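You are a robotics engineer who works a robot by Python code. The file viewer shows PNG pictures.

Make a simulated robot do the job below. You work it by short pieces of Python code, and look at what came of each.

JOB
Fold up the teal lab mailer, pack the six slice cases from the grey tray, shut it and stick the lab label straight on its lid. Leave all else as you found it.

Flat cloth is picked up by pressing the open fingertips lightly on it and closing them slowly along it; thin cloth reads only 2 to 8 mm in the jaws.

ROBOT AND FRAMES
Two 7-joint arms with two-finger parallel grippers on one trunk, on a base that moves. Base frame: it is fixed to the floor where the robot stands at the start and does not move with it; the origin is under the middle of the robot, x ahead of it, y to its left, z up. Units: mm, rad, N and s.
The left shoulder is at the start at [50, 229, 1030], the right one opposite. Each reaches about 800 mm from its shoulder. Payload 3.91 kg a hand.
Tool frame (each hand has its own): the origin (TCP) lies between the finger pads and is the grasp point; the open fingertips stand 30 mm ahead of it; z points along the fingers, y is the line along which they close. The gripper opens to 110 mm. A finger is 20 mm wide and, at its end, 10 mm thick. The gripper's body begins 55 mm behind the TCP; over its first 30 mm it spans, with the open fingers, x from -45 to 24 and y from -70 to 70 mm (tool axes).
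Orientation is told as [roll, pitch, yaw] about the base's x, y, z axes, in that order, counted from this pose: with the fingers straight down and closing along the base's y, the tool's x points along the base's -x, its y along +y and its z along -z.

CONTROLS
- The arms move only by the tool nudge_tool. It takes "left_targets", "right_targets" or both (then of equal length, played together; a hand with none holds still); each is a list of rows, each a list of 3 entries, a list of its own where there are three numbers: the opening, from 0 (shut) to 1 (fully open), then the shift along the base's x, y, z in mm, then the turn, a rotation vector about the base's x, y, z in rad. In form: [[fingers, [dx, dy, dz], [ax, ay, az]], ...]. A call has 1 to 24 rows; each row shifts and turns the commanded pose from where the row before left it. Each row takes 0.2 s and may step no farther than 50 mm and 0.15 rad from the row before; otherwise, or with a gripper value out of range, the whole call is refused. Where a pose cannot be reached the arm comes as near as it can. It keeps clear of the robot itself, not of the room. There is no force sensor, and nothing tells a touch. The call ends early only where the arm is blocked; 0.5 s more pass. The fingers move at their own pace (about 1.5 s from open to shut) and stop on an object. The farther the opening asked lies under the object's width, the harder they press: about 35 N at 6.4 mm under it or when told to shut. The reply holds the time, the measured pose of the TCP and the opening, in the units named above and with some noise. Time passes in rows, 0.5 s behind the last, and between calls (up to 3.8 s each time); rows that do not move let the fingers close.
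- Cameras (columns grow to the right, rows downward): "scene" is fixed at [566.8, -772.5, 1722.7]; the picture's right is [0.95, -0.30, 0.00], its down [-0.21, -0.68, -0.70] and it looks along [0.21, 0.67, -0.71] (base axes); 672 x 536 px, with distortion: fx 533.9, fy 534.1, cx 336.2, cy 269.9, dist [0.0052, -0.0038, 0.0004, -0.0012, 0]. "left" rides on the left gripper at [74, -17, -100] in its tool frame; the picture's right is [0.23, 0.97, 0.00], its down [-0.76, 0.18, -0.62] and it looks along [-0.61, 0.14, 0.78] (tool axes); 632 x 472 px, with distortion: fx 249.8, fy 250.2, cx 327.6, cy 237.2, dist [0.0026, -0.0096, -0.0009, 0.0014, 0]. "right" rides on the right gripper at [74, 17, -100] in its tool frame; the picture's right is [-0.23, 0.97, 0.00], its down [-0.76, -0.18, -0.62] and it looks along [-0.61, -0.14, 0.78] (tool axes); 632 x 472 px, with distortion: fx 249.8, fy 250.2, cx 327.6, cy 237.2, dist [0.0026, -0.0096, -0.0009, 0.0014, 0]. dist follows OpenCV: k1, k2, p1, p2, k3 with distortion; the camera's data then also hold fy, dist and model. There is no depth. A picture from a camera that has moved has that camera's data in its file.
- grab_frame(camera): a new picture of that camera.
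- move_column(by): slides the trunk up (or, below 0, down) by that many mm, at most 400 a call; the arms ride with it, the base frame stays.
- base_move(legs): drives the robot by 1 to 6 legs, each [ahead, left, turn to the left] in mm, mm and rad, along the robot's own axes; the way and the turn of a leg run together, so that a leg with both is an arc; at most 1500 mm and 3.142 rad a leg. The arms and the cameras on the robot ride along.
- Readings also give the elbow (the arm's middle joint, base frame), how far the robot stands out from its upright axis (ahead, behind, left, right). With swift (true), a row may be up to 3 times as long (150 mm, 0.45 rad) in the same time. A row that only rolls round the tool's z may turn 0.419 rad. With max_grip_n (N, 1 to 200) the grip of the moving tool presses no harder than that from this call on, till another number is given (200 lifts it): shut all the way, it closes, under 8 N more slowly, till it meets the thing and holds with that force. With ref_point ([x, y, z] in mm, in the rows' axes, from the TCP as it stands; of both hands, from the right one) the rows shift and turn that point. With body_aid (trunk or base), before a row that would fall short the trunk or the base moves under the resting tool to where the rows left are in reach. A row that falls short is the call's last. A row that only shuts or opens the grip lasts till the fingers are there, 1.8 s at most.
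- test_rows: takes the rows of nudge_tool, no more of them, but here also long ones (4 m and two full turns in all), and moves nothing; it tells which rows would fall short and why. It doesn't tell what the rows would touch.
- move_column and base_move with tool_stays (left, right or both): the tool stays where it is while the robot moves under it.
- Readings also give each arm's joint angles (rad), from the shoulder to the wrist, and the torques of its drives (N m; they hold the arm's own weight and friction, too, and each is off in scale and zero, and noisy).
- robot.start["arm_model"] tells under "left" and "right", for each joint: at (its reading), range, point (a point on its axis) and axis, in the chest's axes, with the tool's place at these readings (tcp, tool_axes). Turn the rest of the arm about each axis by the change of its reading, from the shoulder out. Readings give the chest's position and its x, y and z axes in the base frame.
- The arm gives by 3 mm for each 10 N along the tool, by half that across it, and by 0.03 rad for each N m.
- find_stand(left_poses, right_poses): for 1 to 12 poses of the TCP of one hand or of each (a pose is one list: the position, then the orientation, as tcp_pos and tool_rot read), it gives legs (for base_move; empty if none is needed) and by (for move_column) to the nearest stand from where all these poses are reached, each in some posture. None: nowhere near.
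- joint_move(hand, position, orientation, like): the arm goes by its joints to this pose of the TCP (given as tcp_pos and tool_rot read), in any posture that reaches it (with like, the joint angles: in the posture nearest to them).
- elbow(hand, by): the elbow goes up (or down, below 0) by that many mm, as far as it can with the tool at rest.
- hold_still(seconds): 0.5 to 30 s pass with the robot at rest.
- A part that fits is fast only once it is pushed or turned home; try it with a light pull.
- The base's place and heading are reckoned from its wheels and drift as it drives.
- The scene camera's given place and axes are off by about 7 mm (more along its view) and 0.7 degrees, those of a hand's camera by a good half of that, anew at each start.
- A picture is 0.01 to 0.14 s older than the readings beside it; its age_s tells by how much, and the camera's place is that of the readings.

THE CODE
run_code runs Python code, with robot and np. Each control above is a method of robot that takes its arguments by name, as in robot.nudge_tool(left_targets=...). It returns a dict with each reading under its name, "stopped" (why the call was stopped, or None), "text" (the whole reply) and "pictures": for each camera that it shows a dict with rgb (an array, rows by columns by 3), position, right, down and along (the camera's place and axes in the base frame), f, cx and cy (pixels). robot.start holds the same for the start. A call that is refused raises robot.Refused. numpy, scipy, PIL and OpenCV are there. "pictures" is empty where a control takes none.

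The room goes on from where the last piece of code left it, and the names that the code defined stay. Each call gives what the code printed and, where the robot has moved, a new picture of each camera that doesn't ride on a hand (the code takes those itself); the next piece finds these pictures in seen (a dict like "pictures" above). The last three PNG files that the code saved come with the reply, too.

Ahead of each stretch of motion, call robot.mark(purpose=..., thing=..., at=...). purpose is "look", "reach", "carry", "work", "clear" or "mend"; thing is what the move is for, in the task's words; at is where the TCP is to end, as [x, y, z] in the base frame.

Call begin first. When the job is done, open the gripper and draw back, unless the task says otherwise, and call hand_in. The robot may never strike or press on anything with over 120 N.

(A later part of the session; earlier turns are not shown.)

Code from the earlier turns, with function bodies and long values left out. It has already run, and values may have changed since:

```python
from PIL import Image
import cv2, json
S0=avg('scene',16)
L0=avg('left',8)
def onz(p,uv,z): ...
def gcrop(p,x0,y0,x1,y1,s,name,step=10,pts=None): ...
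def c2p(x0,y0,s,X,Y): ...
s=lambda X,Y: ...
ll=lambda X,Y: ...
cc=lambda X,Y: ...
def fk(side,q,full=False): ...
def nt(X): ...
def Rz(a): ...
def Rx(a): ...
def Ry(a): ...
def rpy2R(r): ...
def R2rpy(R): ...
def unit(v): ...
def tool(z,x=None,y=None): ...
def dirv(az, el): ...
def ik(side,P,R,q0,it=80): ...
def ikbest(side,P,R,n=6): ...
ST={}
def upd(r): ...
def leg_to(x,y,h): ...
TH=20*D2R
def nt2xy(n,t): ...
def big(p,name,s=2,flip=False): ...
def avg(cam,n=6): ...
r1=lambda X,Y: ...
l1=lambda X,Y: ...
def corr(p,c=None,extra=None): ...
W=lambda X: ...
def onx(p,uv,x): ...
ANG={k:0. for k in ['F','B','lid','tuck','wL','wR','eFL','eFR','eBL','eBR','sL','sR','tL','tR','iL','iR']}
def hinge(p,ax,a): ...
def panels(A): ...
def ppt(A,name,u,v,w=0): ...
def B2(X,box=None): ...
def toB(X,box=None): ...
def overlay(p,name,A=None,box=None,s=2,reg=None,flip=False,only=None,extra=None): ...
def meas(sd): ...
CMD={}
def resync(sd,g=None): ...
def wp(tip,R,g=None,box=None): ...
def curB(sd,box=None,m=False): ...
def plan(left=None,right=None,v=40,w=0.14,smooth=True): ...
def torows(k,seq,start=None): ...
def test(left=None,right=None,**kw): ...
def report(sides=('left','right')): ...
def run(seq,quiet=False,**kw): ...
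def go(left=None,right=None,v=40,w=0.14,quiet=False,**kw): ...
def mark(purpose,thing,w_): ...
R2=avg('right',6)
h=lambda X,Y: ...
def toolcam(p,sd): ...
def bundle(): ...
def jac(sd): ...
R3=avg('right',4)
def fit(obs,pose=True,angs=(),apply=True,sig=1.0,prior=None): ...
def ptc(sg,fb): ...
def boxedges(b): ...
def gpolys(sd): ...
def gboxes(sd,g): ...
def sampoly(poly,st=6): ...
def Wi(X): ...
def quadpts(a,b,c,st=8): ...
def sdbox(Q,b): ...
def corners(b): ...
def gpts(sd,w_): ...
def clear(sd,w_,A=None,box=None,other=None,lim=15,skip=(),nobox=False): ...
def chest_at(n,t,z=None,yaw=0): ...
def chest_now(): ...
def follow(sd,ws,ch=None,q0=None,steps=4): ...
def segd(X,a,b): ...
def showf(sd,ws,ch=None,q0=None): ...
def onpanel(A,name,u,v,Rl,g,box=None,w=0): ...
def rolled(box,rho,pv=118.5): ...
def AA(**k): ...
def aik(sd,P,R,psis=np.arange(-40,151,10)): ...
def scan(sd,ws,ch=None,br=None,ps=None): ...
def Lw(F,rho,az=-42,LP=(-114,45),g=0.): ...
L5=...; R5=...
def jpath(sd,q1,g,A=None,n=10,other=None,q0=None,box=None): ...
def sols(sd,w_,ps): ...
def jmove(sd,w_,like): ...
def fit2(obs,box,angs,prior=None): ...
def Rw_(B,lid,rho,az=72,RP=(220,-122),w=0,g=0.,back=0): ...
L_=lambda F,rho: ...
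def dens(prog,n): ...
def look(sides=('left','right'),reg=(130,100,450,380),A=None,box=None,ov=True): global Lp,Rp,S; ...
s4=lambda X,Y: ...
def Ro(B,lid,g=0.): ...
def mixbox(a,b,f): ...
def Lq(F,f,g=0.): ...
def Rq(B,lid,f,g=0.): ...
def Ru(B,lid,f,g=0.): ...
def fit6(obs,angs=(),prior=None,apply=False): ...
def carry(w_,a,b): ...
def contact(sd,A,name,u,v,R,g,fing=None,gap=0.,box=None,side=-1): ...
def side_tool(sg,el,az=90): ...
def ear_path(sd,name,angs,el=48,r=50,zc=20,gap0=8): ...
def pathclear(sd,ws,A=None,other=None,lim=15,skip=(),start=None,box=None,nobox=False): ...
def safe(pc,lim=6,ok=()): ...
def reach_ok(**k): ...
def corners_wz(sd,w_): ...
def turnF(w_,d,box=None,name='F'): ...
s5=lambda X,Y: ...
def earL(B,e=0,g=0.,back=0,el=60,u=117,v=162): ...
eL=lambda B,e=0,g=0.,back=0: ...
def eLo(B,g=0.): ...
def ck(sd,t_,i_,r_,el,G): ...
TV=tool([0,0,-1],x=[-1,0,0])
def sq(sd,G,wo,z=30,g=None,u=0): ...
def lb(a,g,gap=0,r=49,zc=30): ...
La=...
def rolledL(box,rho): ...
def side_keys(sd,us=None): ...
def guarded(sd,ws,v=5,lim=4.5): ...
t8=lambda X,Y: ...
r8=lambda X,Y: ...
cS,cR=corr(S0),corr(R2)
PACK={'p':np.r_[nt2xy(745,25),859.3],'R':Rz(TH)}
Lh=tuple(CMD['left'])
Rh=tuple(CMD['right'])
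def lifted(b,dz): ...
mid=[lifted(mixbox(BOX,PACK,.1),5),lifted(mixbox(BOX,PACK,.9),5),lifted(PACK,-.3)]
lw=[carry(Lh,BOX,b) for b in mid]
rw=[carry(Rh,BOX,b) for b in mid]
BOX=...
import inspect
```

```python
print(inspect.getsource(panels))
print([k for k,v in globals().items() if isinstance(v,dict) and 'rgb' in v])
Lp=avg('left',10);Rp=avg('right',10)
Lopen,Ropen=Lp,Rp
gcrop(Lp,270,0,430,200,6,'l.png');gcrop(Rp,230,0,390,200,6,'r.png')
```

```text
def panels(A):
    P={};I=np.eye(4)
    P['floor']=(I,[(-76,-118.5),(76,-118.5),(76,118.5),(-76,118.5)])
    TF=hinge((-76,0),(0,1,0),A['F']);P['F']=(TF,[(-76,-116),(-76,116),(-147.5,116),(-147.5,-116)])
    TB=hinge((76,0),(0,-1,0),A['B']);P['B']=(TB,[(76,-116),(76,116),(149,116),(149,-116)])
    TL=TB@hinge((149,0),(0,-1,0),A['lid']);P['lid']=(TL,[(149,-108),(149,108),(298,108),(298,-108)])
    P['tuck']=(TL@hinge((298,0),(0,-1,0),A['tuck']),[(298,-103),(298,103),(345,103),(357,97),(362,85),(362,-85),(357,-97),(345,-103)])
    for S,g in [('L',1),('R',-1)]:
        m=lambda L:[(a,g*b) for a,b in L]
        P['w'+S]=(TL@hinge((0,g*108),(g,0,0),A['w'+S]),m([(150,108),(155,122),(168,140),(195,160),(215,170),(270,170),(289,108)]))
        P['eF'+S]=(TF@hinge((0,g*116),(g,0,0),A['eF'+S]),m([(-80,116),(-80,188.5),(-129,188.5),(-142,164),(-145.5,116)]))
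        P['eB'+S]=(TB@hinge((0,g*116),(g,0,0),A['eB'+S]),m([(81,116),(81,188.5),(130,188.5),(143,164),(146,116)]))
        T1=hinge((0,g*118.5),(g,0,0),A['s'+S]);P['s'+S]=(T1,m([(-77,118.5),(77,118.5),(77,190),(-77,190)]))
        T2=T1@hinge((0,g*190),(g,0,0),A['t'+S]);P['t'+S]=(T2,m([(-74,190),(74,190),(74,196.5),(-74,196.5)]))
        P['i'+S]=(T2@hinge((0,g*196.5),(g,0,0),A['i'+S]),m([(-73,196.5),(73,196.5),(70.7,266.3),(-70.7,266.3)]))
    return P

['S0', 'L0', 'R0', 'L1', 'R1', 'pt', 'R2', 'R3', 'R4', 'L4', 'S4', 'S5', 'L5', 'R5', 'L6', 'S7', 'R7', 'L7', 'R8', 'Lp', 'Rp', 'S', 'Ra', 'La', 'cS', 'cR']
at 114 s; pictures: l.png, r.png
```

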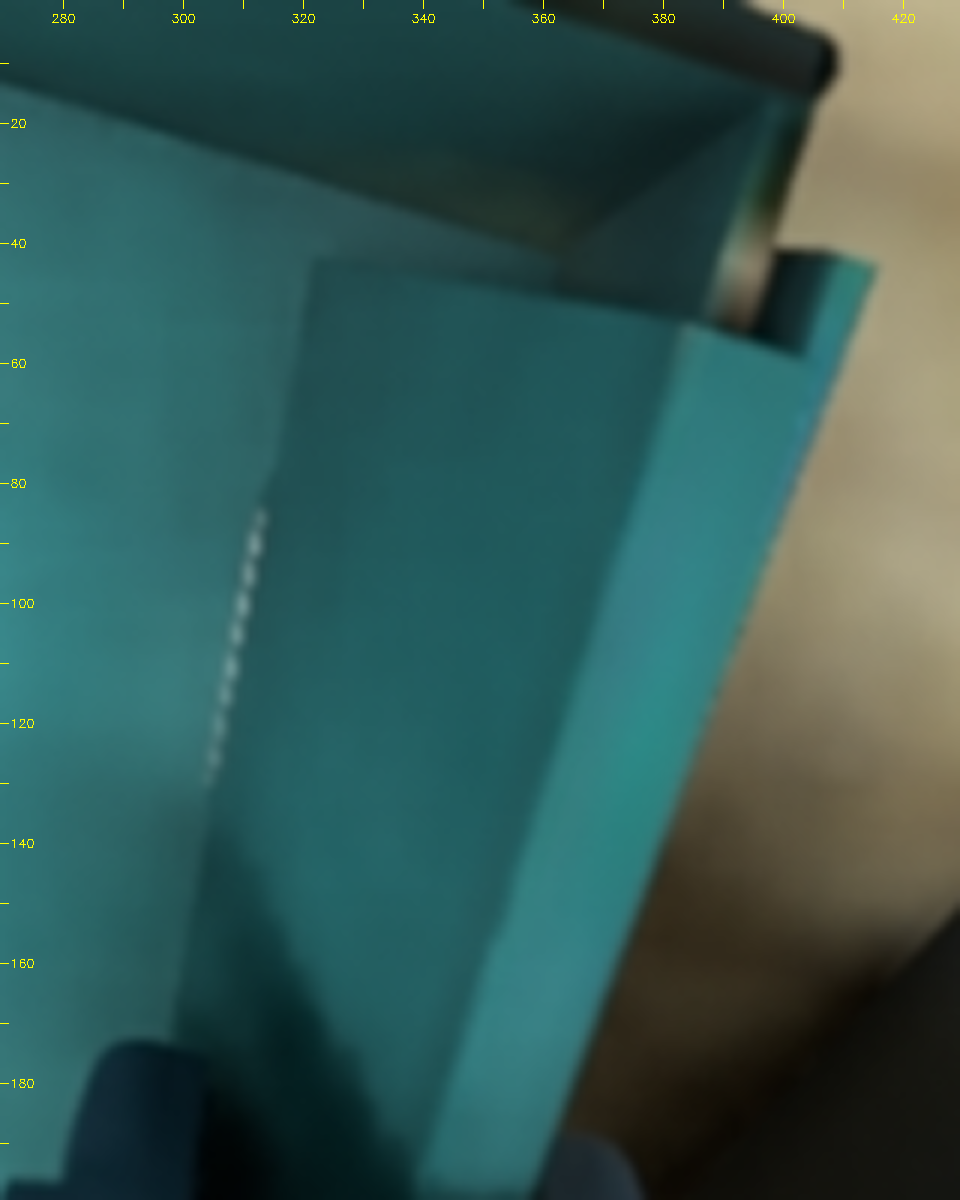

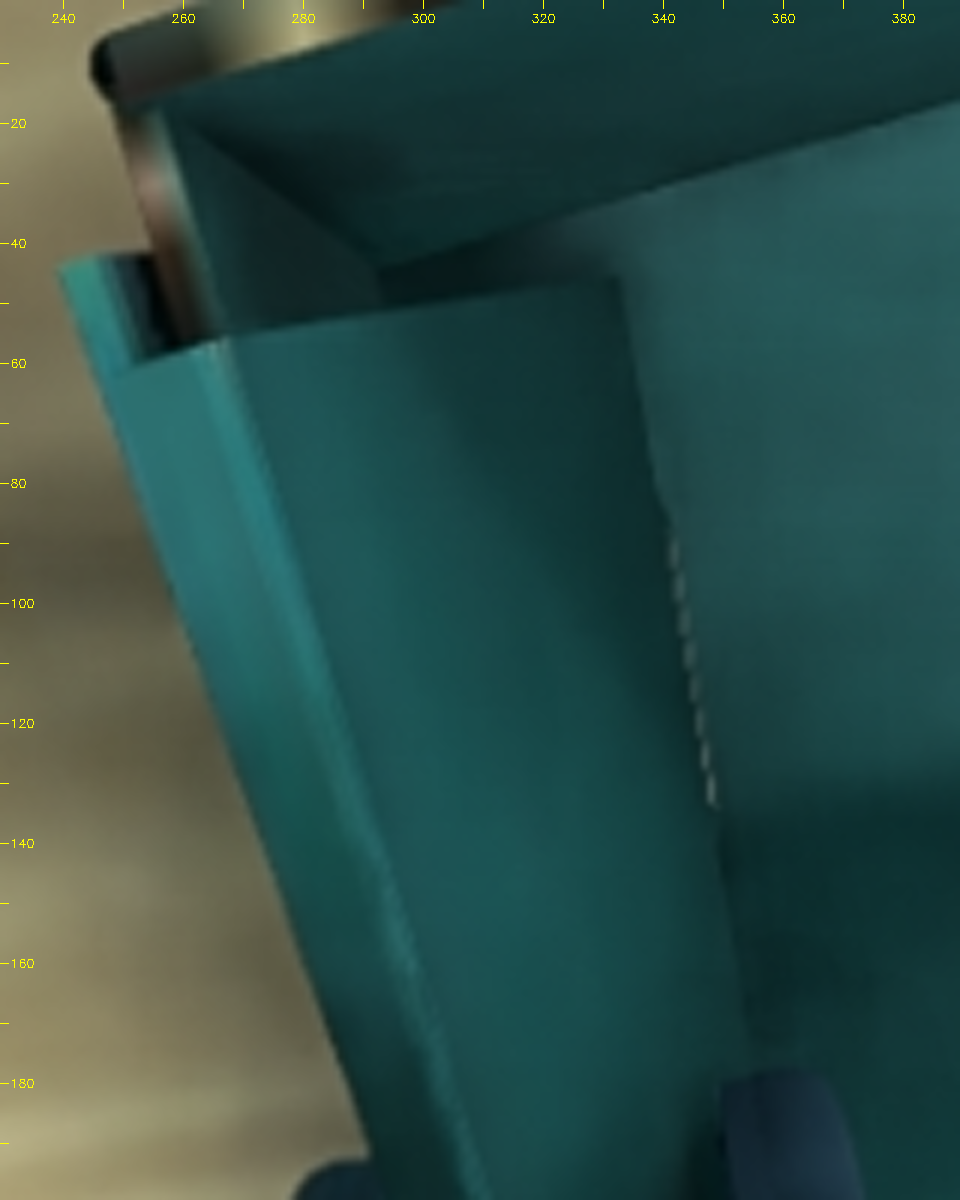

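```python
names=['R2','R3','R4','L4','L5','R5','L6','R7','L7','R8','Ra','La']
ims=[]
for n in names:
    im=globals()[n]['rgb'].copy();cv2.putText(im,n,(10,30),cv2.FONT_HERSHEY_SIMPLEX,1,(255,255,0),2);ims.append(im)
sheet=np.vstack([np.hstack(ims[i:i+3]) for i in range(0,6,3)]);Image.fromarray(sheet).save('a.png')
sheet=np.vstack([np.hstack(ims[i:i+3]) for i in range(6,12,3)]);Image.fromarray(sheet).save('b.png')
```

```text
at 114 s; pictures: a.png, b.png
```

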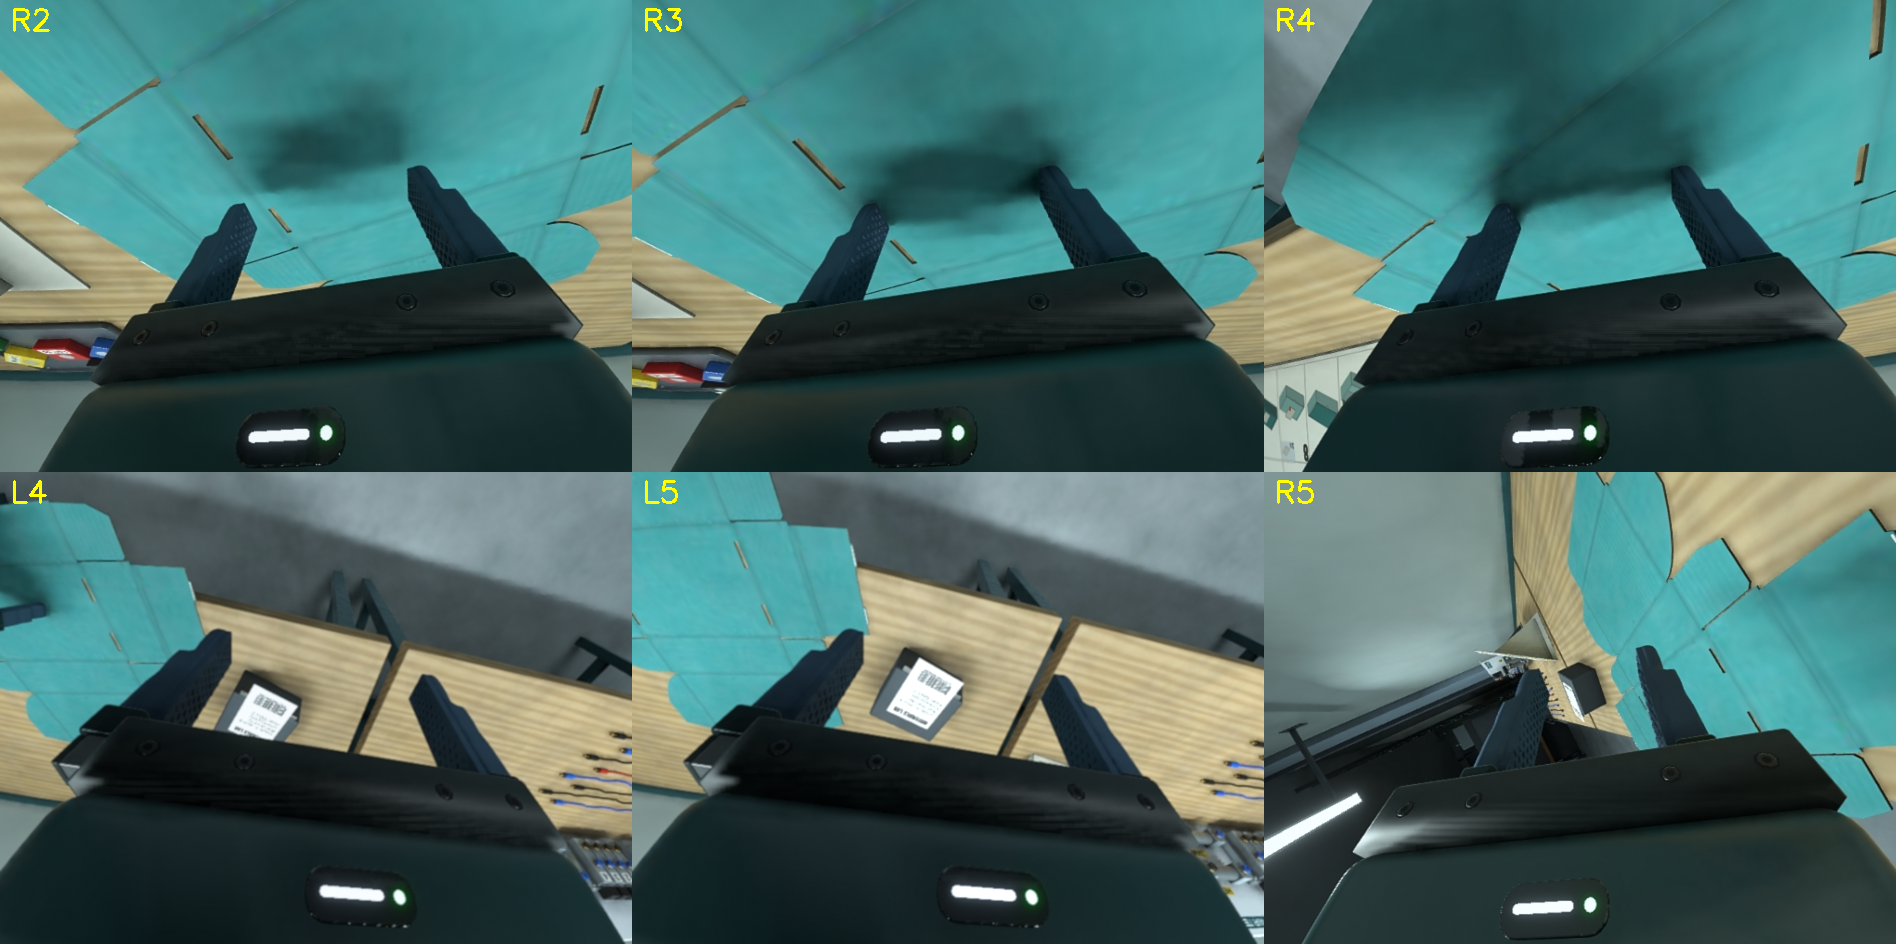

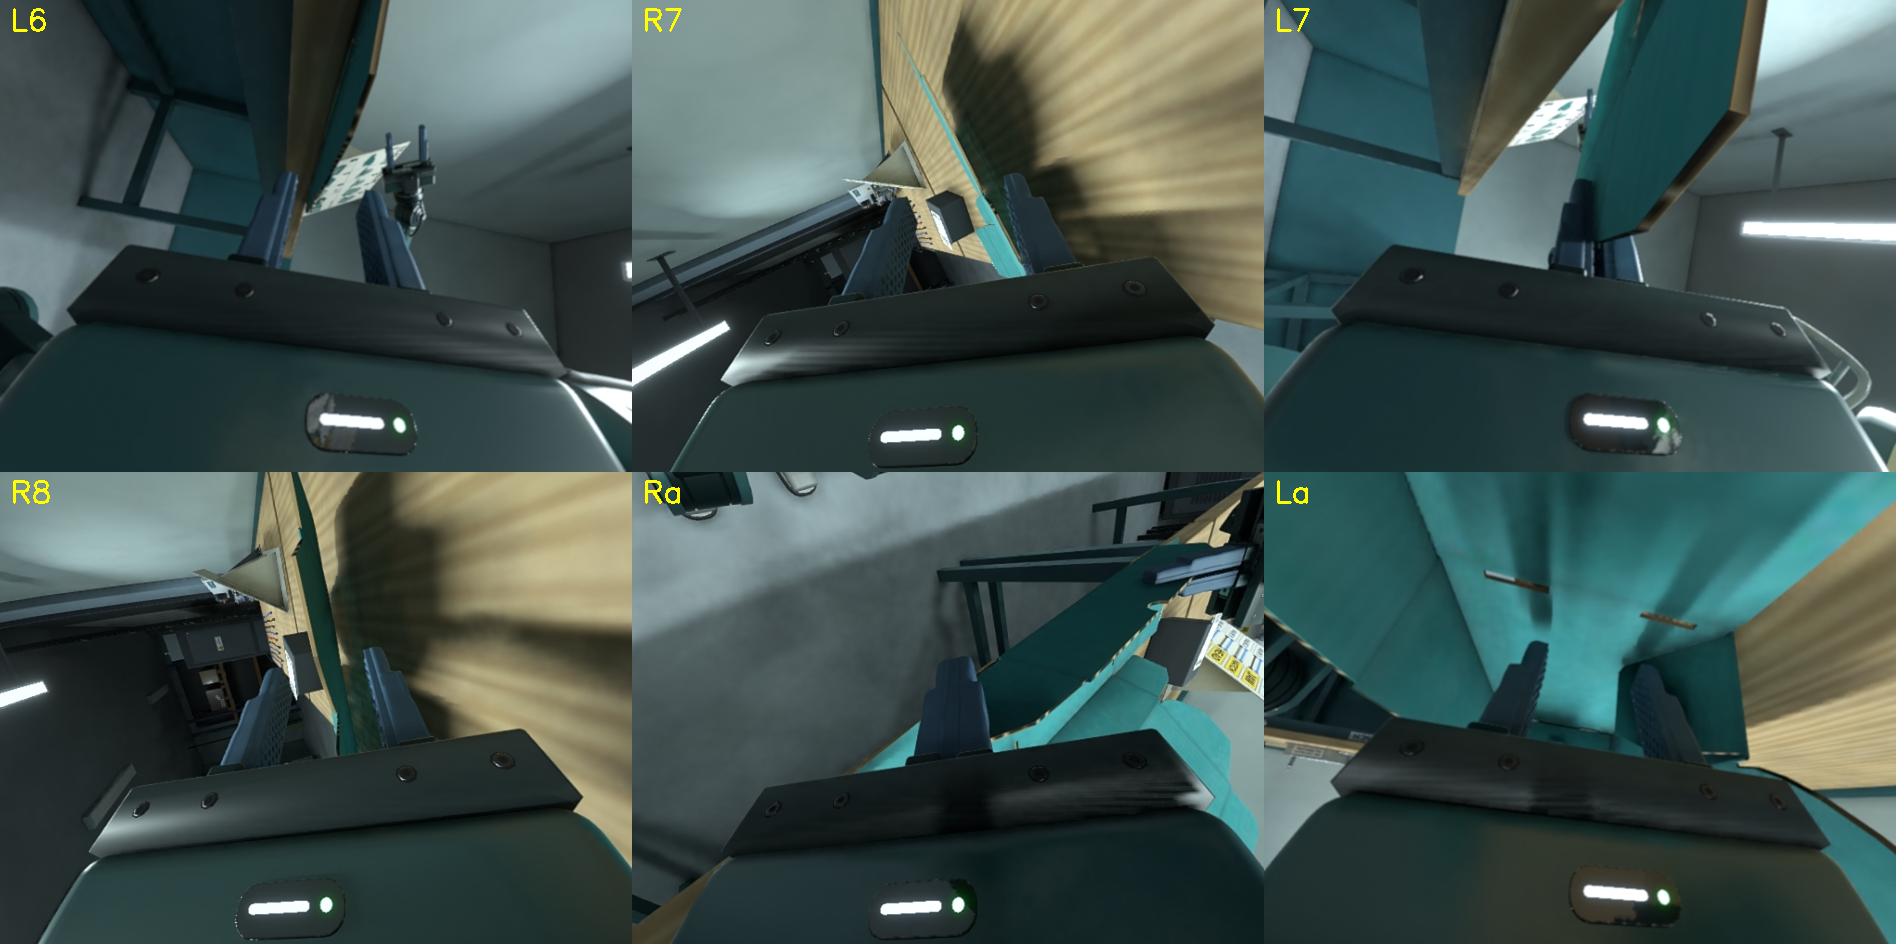

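```python
a=gcrop(R2,10,160,130,260,7,'a.png');b=gcrop(L5,180,50,260,150,7,'a.png');c=gcrop(R5,570,20,632,120,7,'a.png')
Image.fromarray(np.hstack([a,b,c])).save('a.png')
a=gcrop(R3,140,120,240,200,9,'b.png');b=gcrop(La,210,80,310,160,9,'b.png');Image.fromarray(np.hstack([a,b])).save('b.png')
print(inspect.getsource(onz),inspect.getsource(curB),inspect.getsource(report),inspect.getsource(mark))
print(ST['text'])
```

```text
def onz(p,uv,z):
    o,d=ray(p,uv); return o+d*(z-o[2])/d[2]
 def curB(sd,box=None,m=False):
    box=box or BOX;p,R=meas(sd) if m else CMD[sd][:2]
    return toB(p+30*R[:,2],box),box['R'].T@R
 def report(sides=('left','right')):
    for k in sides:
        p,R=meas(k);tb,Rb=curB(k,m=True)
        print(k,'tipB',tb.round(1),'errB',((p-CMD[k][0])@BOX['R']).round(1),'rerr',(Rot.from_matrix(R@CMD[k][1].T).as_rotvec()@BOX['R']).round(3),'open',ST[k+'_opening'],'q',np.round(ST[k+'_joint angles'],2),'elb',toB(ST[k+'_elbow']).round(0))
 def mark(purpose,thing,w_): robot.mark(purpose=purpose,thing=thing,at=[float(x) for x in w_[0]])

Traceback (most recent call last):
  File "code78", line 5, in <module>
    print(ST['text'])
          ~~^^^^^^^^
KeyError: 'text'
at 114 s; pictures: a.png, b.png
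```

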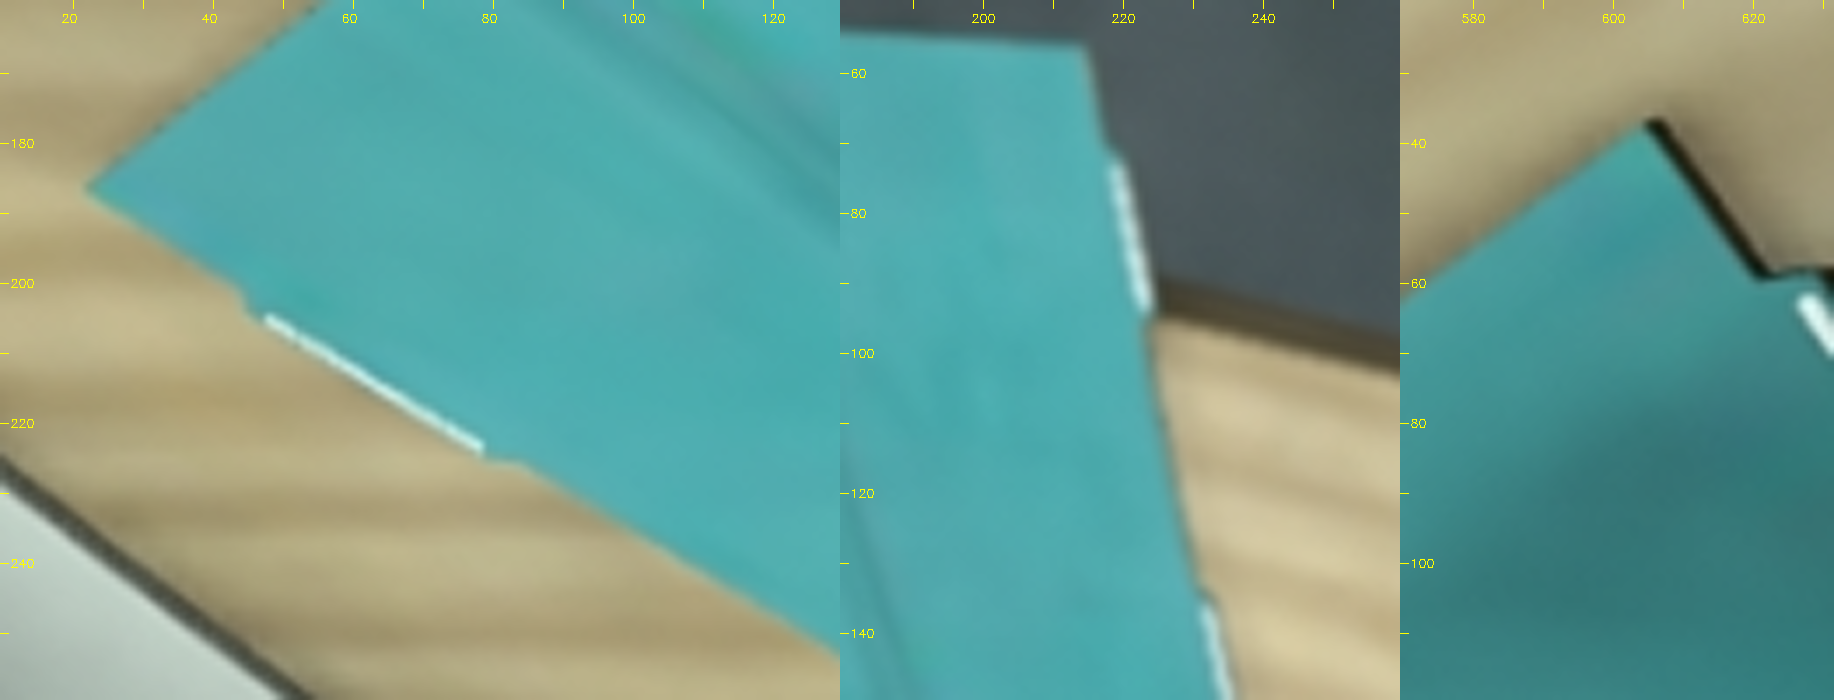

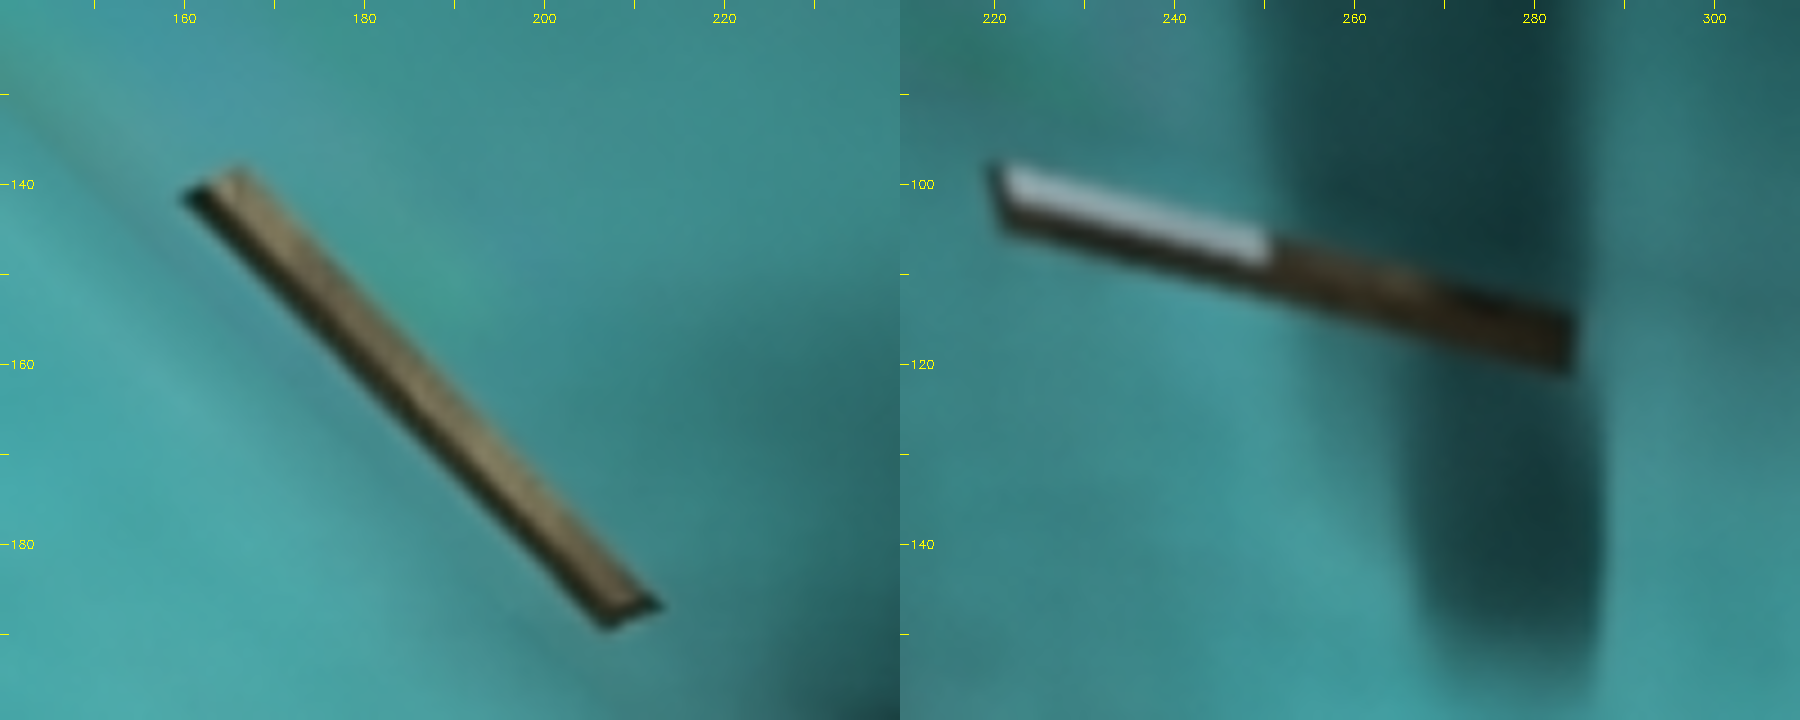

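```python
for sd in ('left','right'): print(sd,curB(sd)[0].round(1))
wl=wp([0,114.1,14],TV,0.);wr=wp([0,-116.4,14],TV,0.)
mark('mend','mailer side walls: tabs into their slots',wl)
go(left=[wp([0,114.1,30],TV,0.)],right=[wp([0,-116.4,30],TV,0.)],max_grip_n=10)
go(left=[None],right=[None])
Lq0=avg('left',6);Rq0=avg('right',6)
go(left=[wl],right=[wr],v=4)
Lq1=avg('left',6);Rq1=avg('right',6)
a=gcrop(Lq0,290,0,430,200,5,'l.png');b=gcrop(Lq1,290,0,430,200,5,'l.png');Image.fromarray(np.hstack([a,b])).save('l.png')
a=gcrop(Rq0,230,0,370,200,5,'r.png');b=gcrop(Rq1,230,0,370,200,5,'r.png');Image.fromarray(np.hstack([a,b])).save('r.png')
```

```text
left [  0.  114.5  29.7]
right [   0.  -114.    28.9]
left tipB [ -0.8 112.5  30.9] errB [-0.9 -1.5  0.9] rerr [-0.003 -0.002  0.001] open 16.6 q [ 1.23  0.86 -1.46  1.51  1.35 -1.41  0.66] elb [-246.  279.  304.]
right tipB [  -1.3 -118.6   28.4] errB [-1.2 -2.3 -1.6] rerr [ 0.002  0.005 -0.004] open 16.4 q [ 1.11 -0.07 -1.23  1.04 -2.15  1.63 -2.13] elb [-176. -362.  239.]
left tipB [  0.4 112.1  30.5] errB [ 0.5 -1.8  0.5] rerr [-0.006  0.005 -0.006] open 9.9 q [ 1.23  0.86 -1.45  1.5   1.36 -1.41  0.65] elb [-246.  278.  300.]
right tipB [  -0.9 -118.5   28.4] errB [-0.8 -2.1 -1.6] rerr [ 0.     0.003 -0.004] open 9.2 q [ 1.11 -0.07 -1.23  1.04 -2.15  1.63 -2.13] elb [-172. -361.  242.]
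left tipB [  0.1 113.5  17.8] errB [-0.1 -0.6  3.8] rerr [-0.    -0.006 -0.004] open 9.1 q [ 1.2   0.85 -1.46  1.49  1.34 -1.38  0.65] elb [-247.  276.  297.]
right tipB [  -0.9 -118.1   18.3] errB [-0.9 -1.6  4.3] rerr [-0.004  0.    -0.002] open 9.1 q [ 1.1  -0.08 -1.24  1.01 -2.16  1.61 -2.14] elb [-176. -359.  239.]
at 118 s; pictures: scene, l.png, r.png
```

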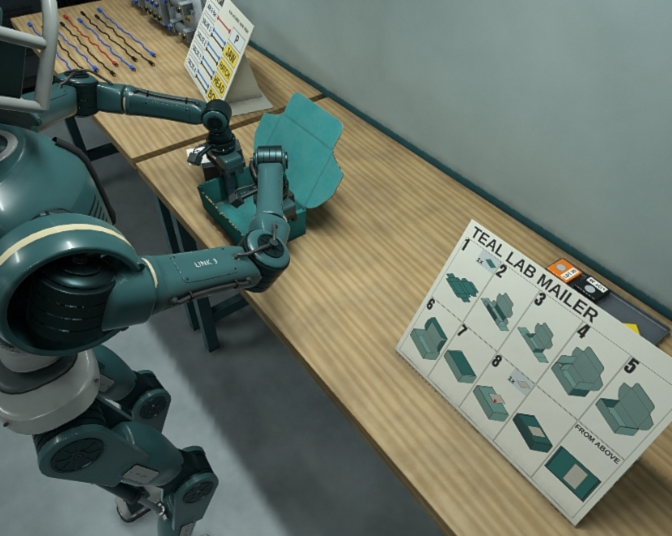

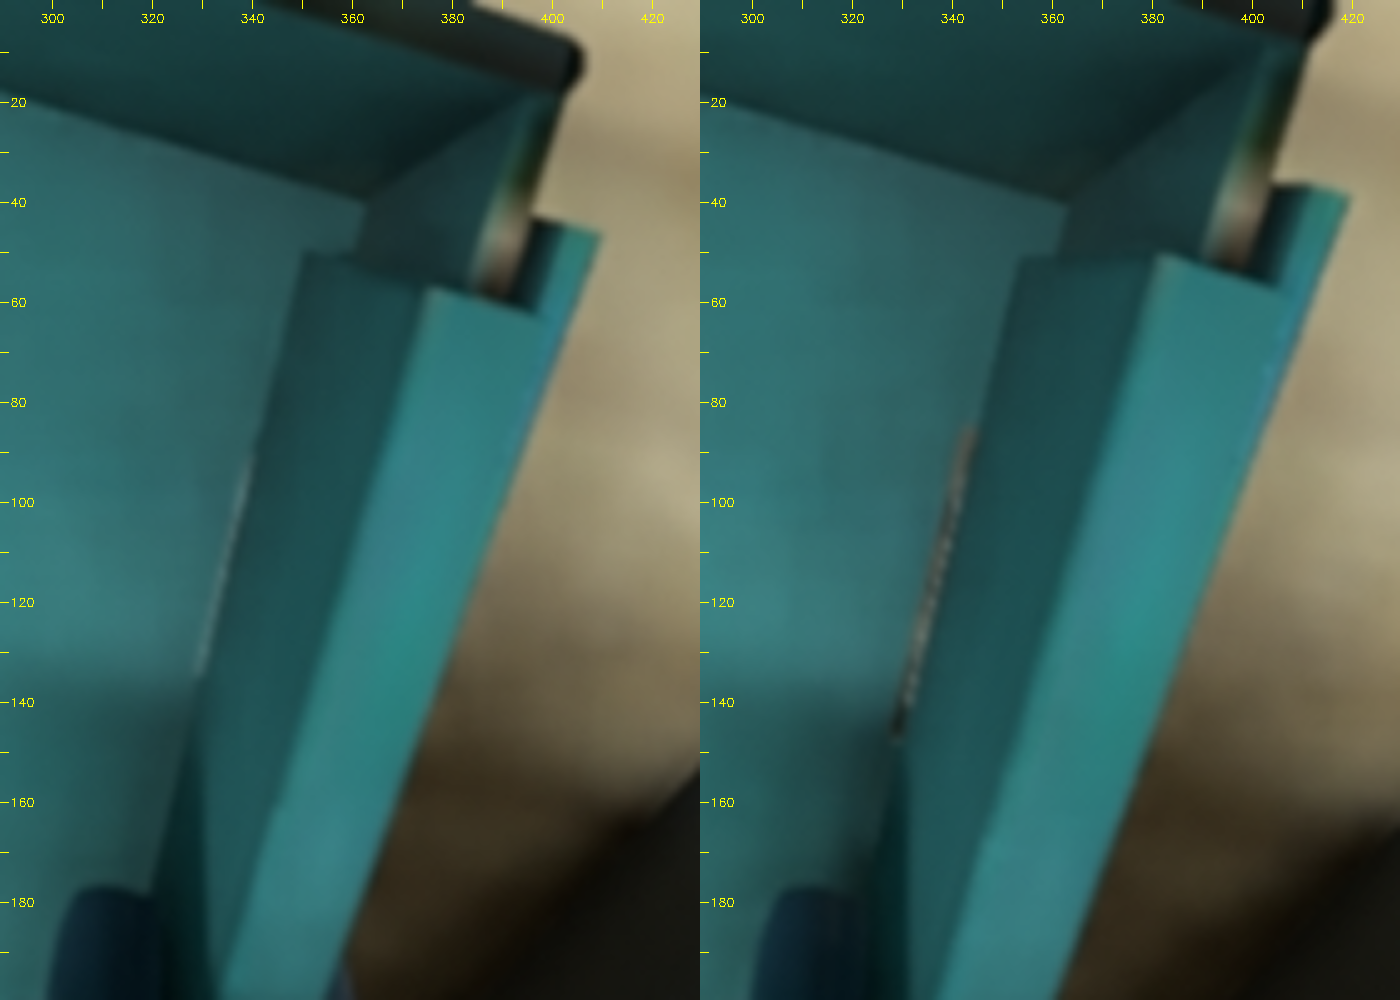

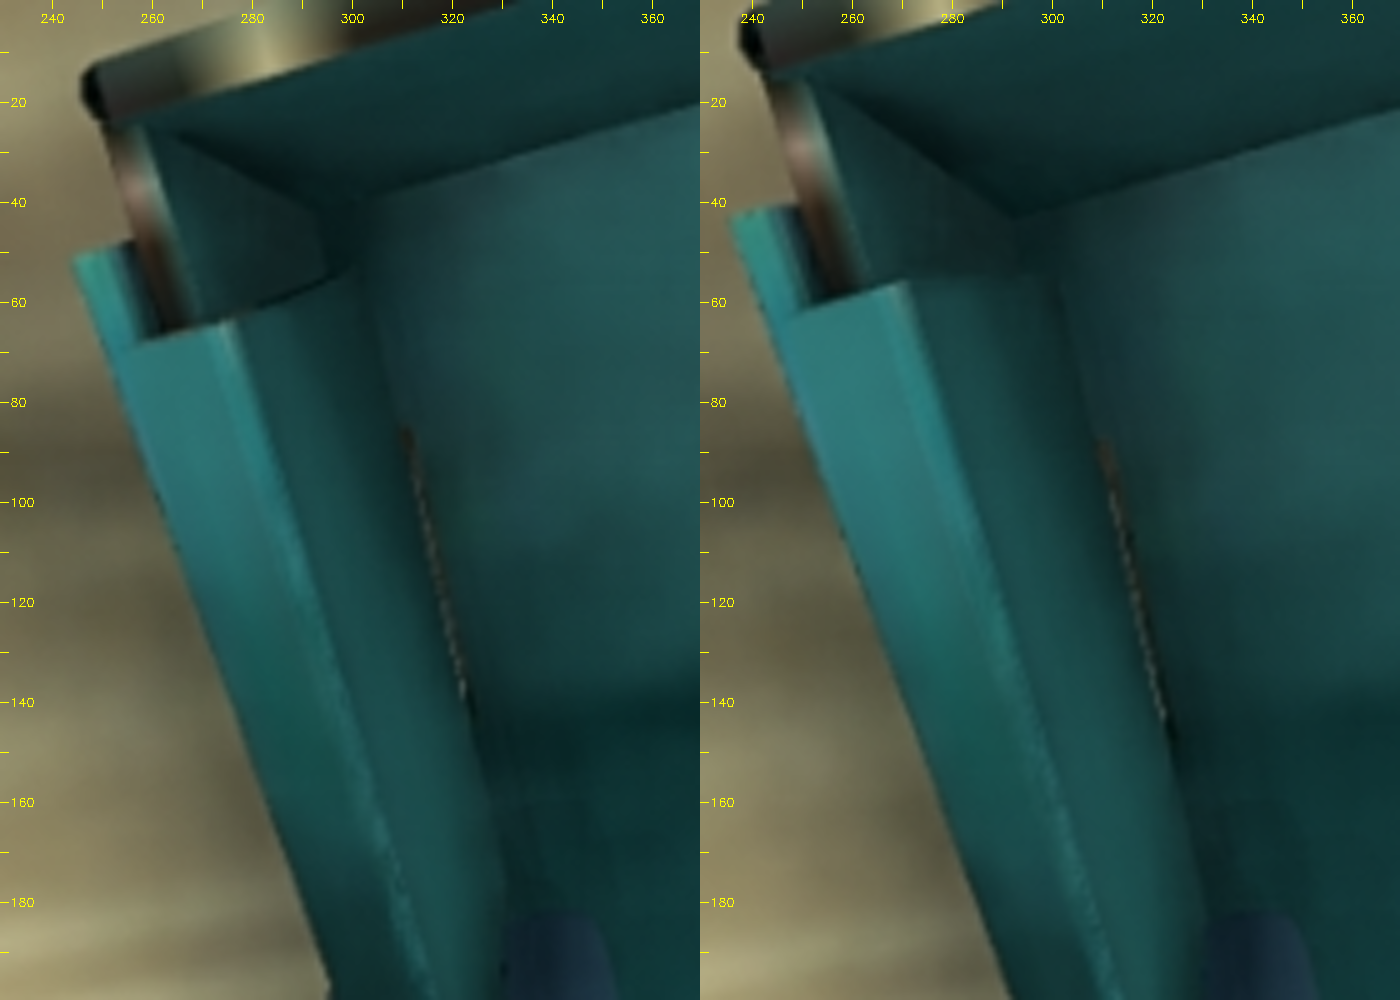

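```python
go(left=[wp([0,114.1,14],TV,.17)],right=[wp([0,-116.4,14],TV,.17)])
Lq2=avg('left',6);Rq2=avg('right',6)
a=gcrop(Lq1,270,0,430,230,4,'l.png');b=gcrop(Lq2,270,0,430,230,4,'l.png');Image.fromarray(np.hstack([a,b])).save('l.png')
a=gcrop(Rq1,230,0,390,230,4,'r.png');b=gcrop(Rq2,230,0,390,230,4,'r.png');Image.fromarray(np.hstack([a,b])).save('r.png')
```

```text
left tipB [ -1.9 114.6  14.1] errB [-1.9  0.4  0.1] rerr [ 0.005 -0.001  0.001] open 19.2 q [ 1.2   0.85 -1.46  1.49  1.34 -1.38  0.65] elb [-246.  276.  294.]
right tipB [  -1.  -116.7   14.4] errB [-1.  -0.2  0.4] rerr [-0.004  0.    -0.002] open 18.9 q [ 1.09 -0.07 -1.24  1.02 -2.16  1.6  -2.14] elb [-176. -358.  237.]
at 119 s; pictures: scene, l.png, r.png
```

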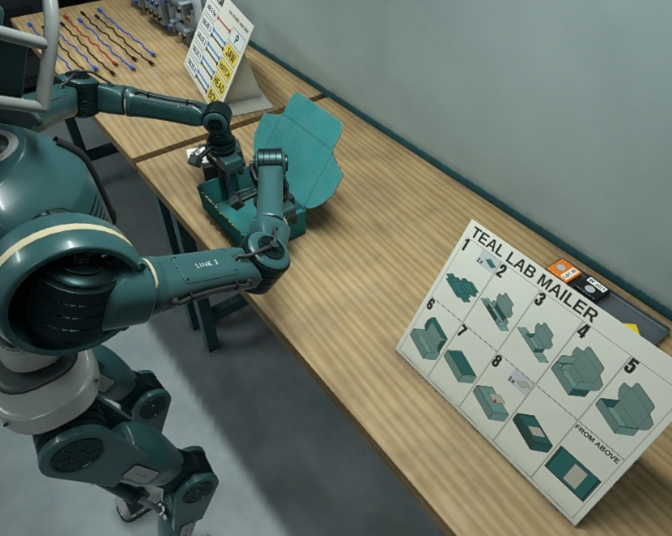

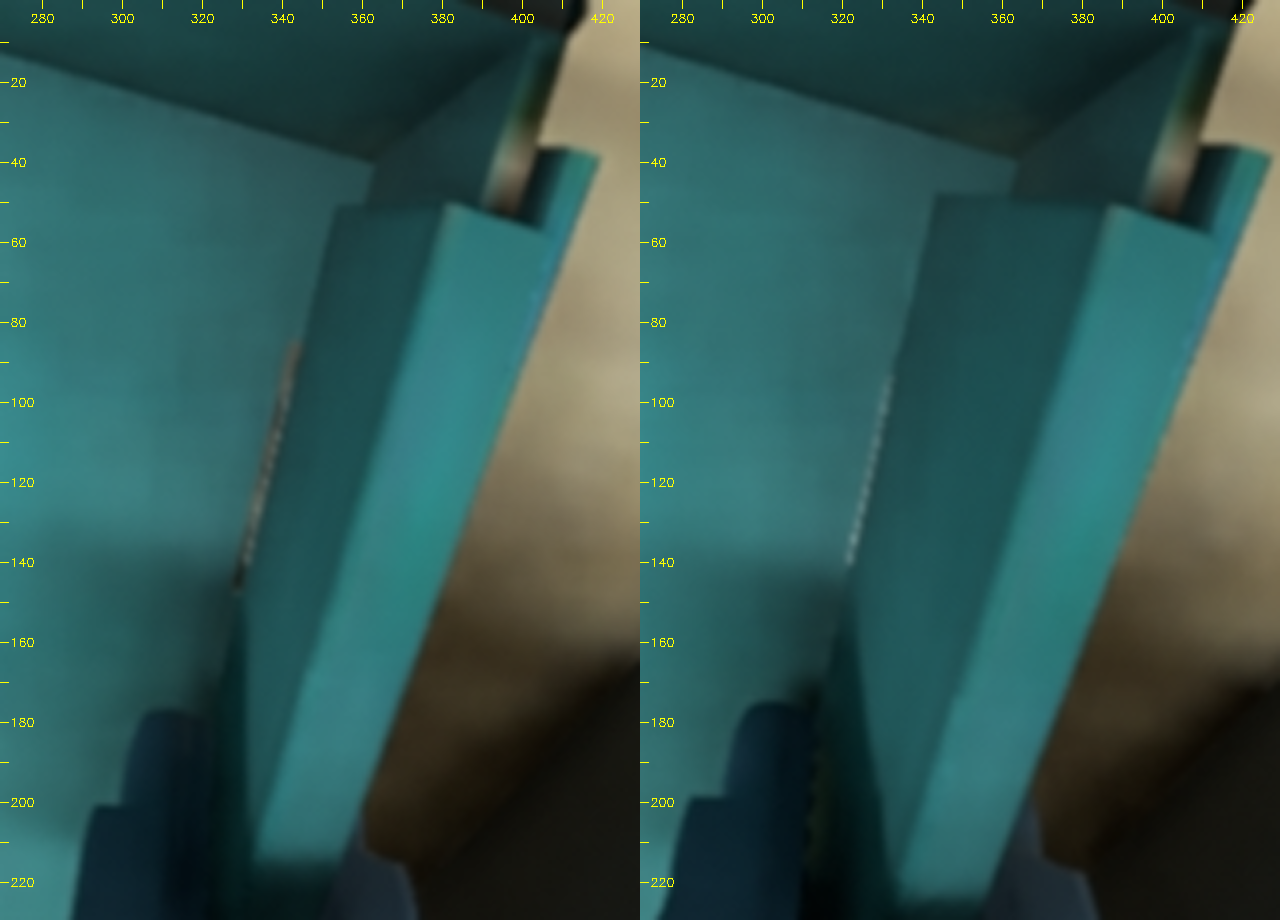

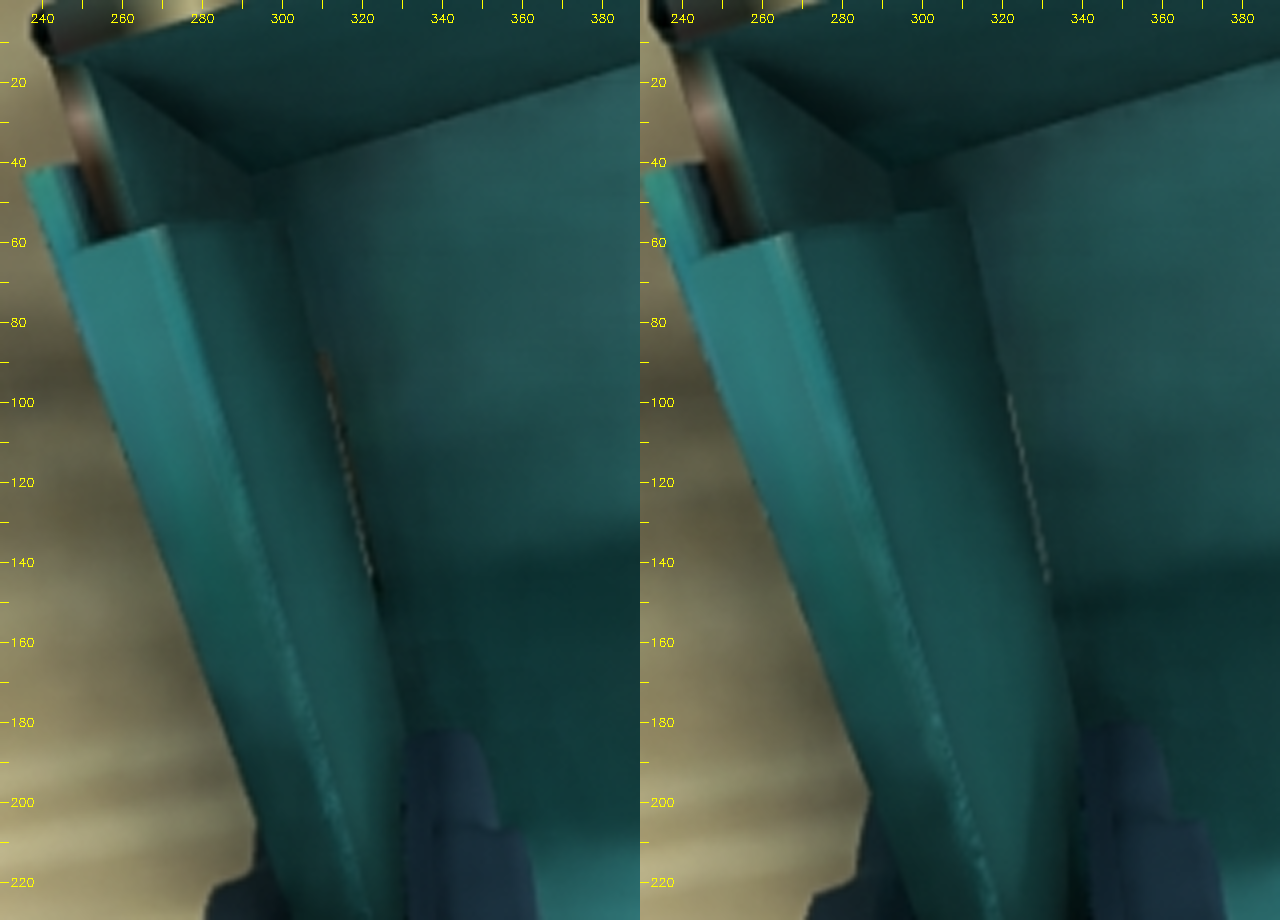

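```python
def enh(im,g=1.8): return np.clip(im.astype(float)*g,0,255).astype(np.uint8)
a=[gcrop(enh(p['rgb']),0,120,50,230,8,'l.png') for p in (Lopen,Lq0,Lq1,Lq2)];Image.fromarray(np.hstack(a)).save('l.png')
a=[gcrop(enh(p['rgb']),582,150,632,260,8,'r.png') for p in (Ropen,Rq0,Rq1,Rq2)];Image.fromarray(np.hstack(a)).save('r.png')
a=[gcrop(enh(p['rgb']),320,70,360,160,10,'a.png') for p in (Lq0,Lq1)]+[gcrop(enh(p['rgb']),295,70,335,160,10,'a.png') for p in (Rq0,Rq1)];Image.fromarray(np.hstack(a)).save('a.png')
```

```text
at 119 s; pictures: l.png, r.png, a.png
```

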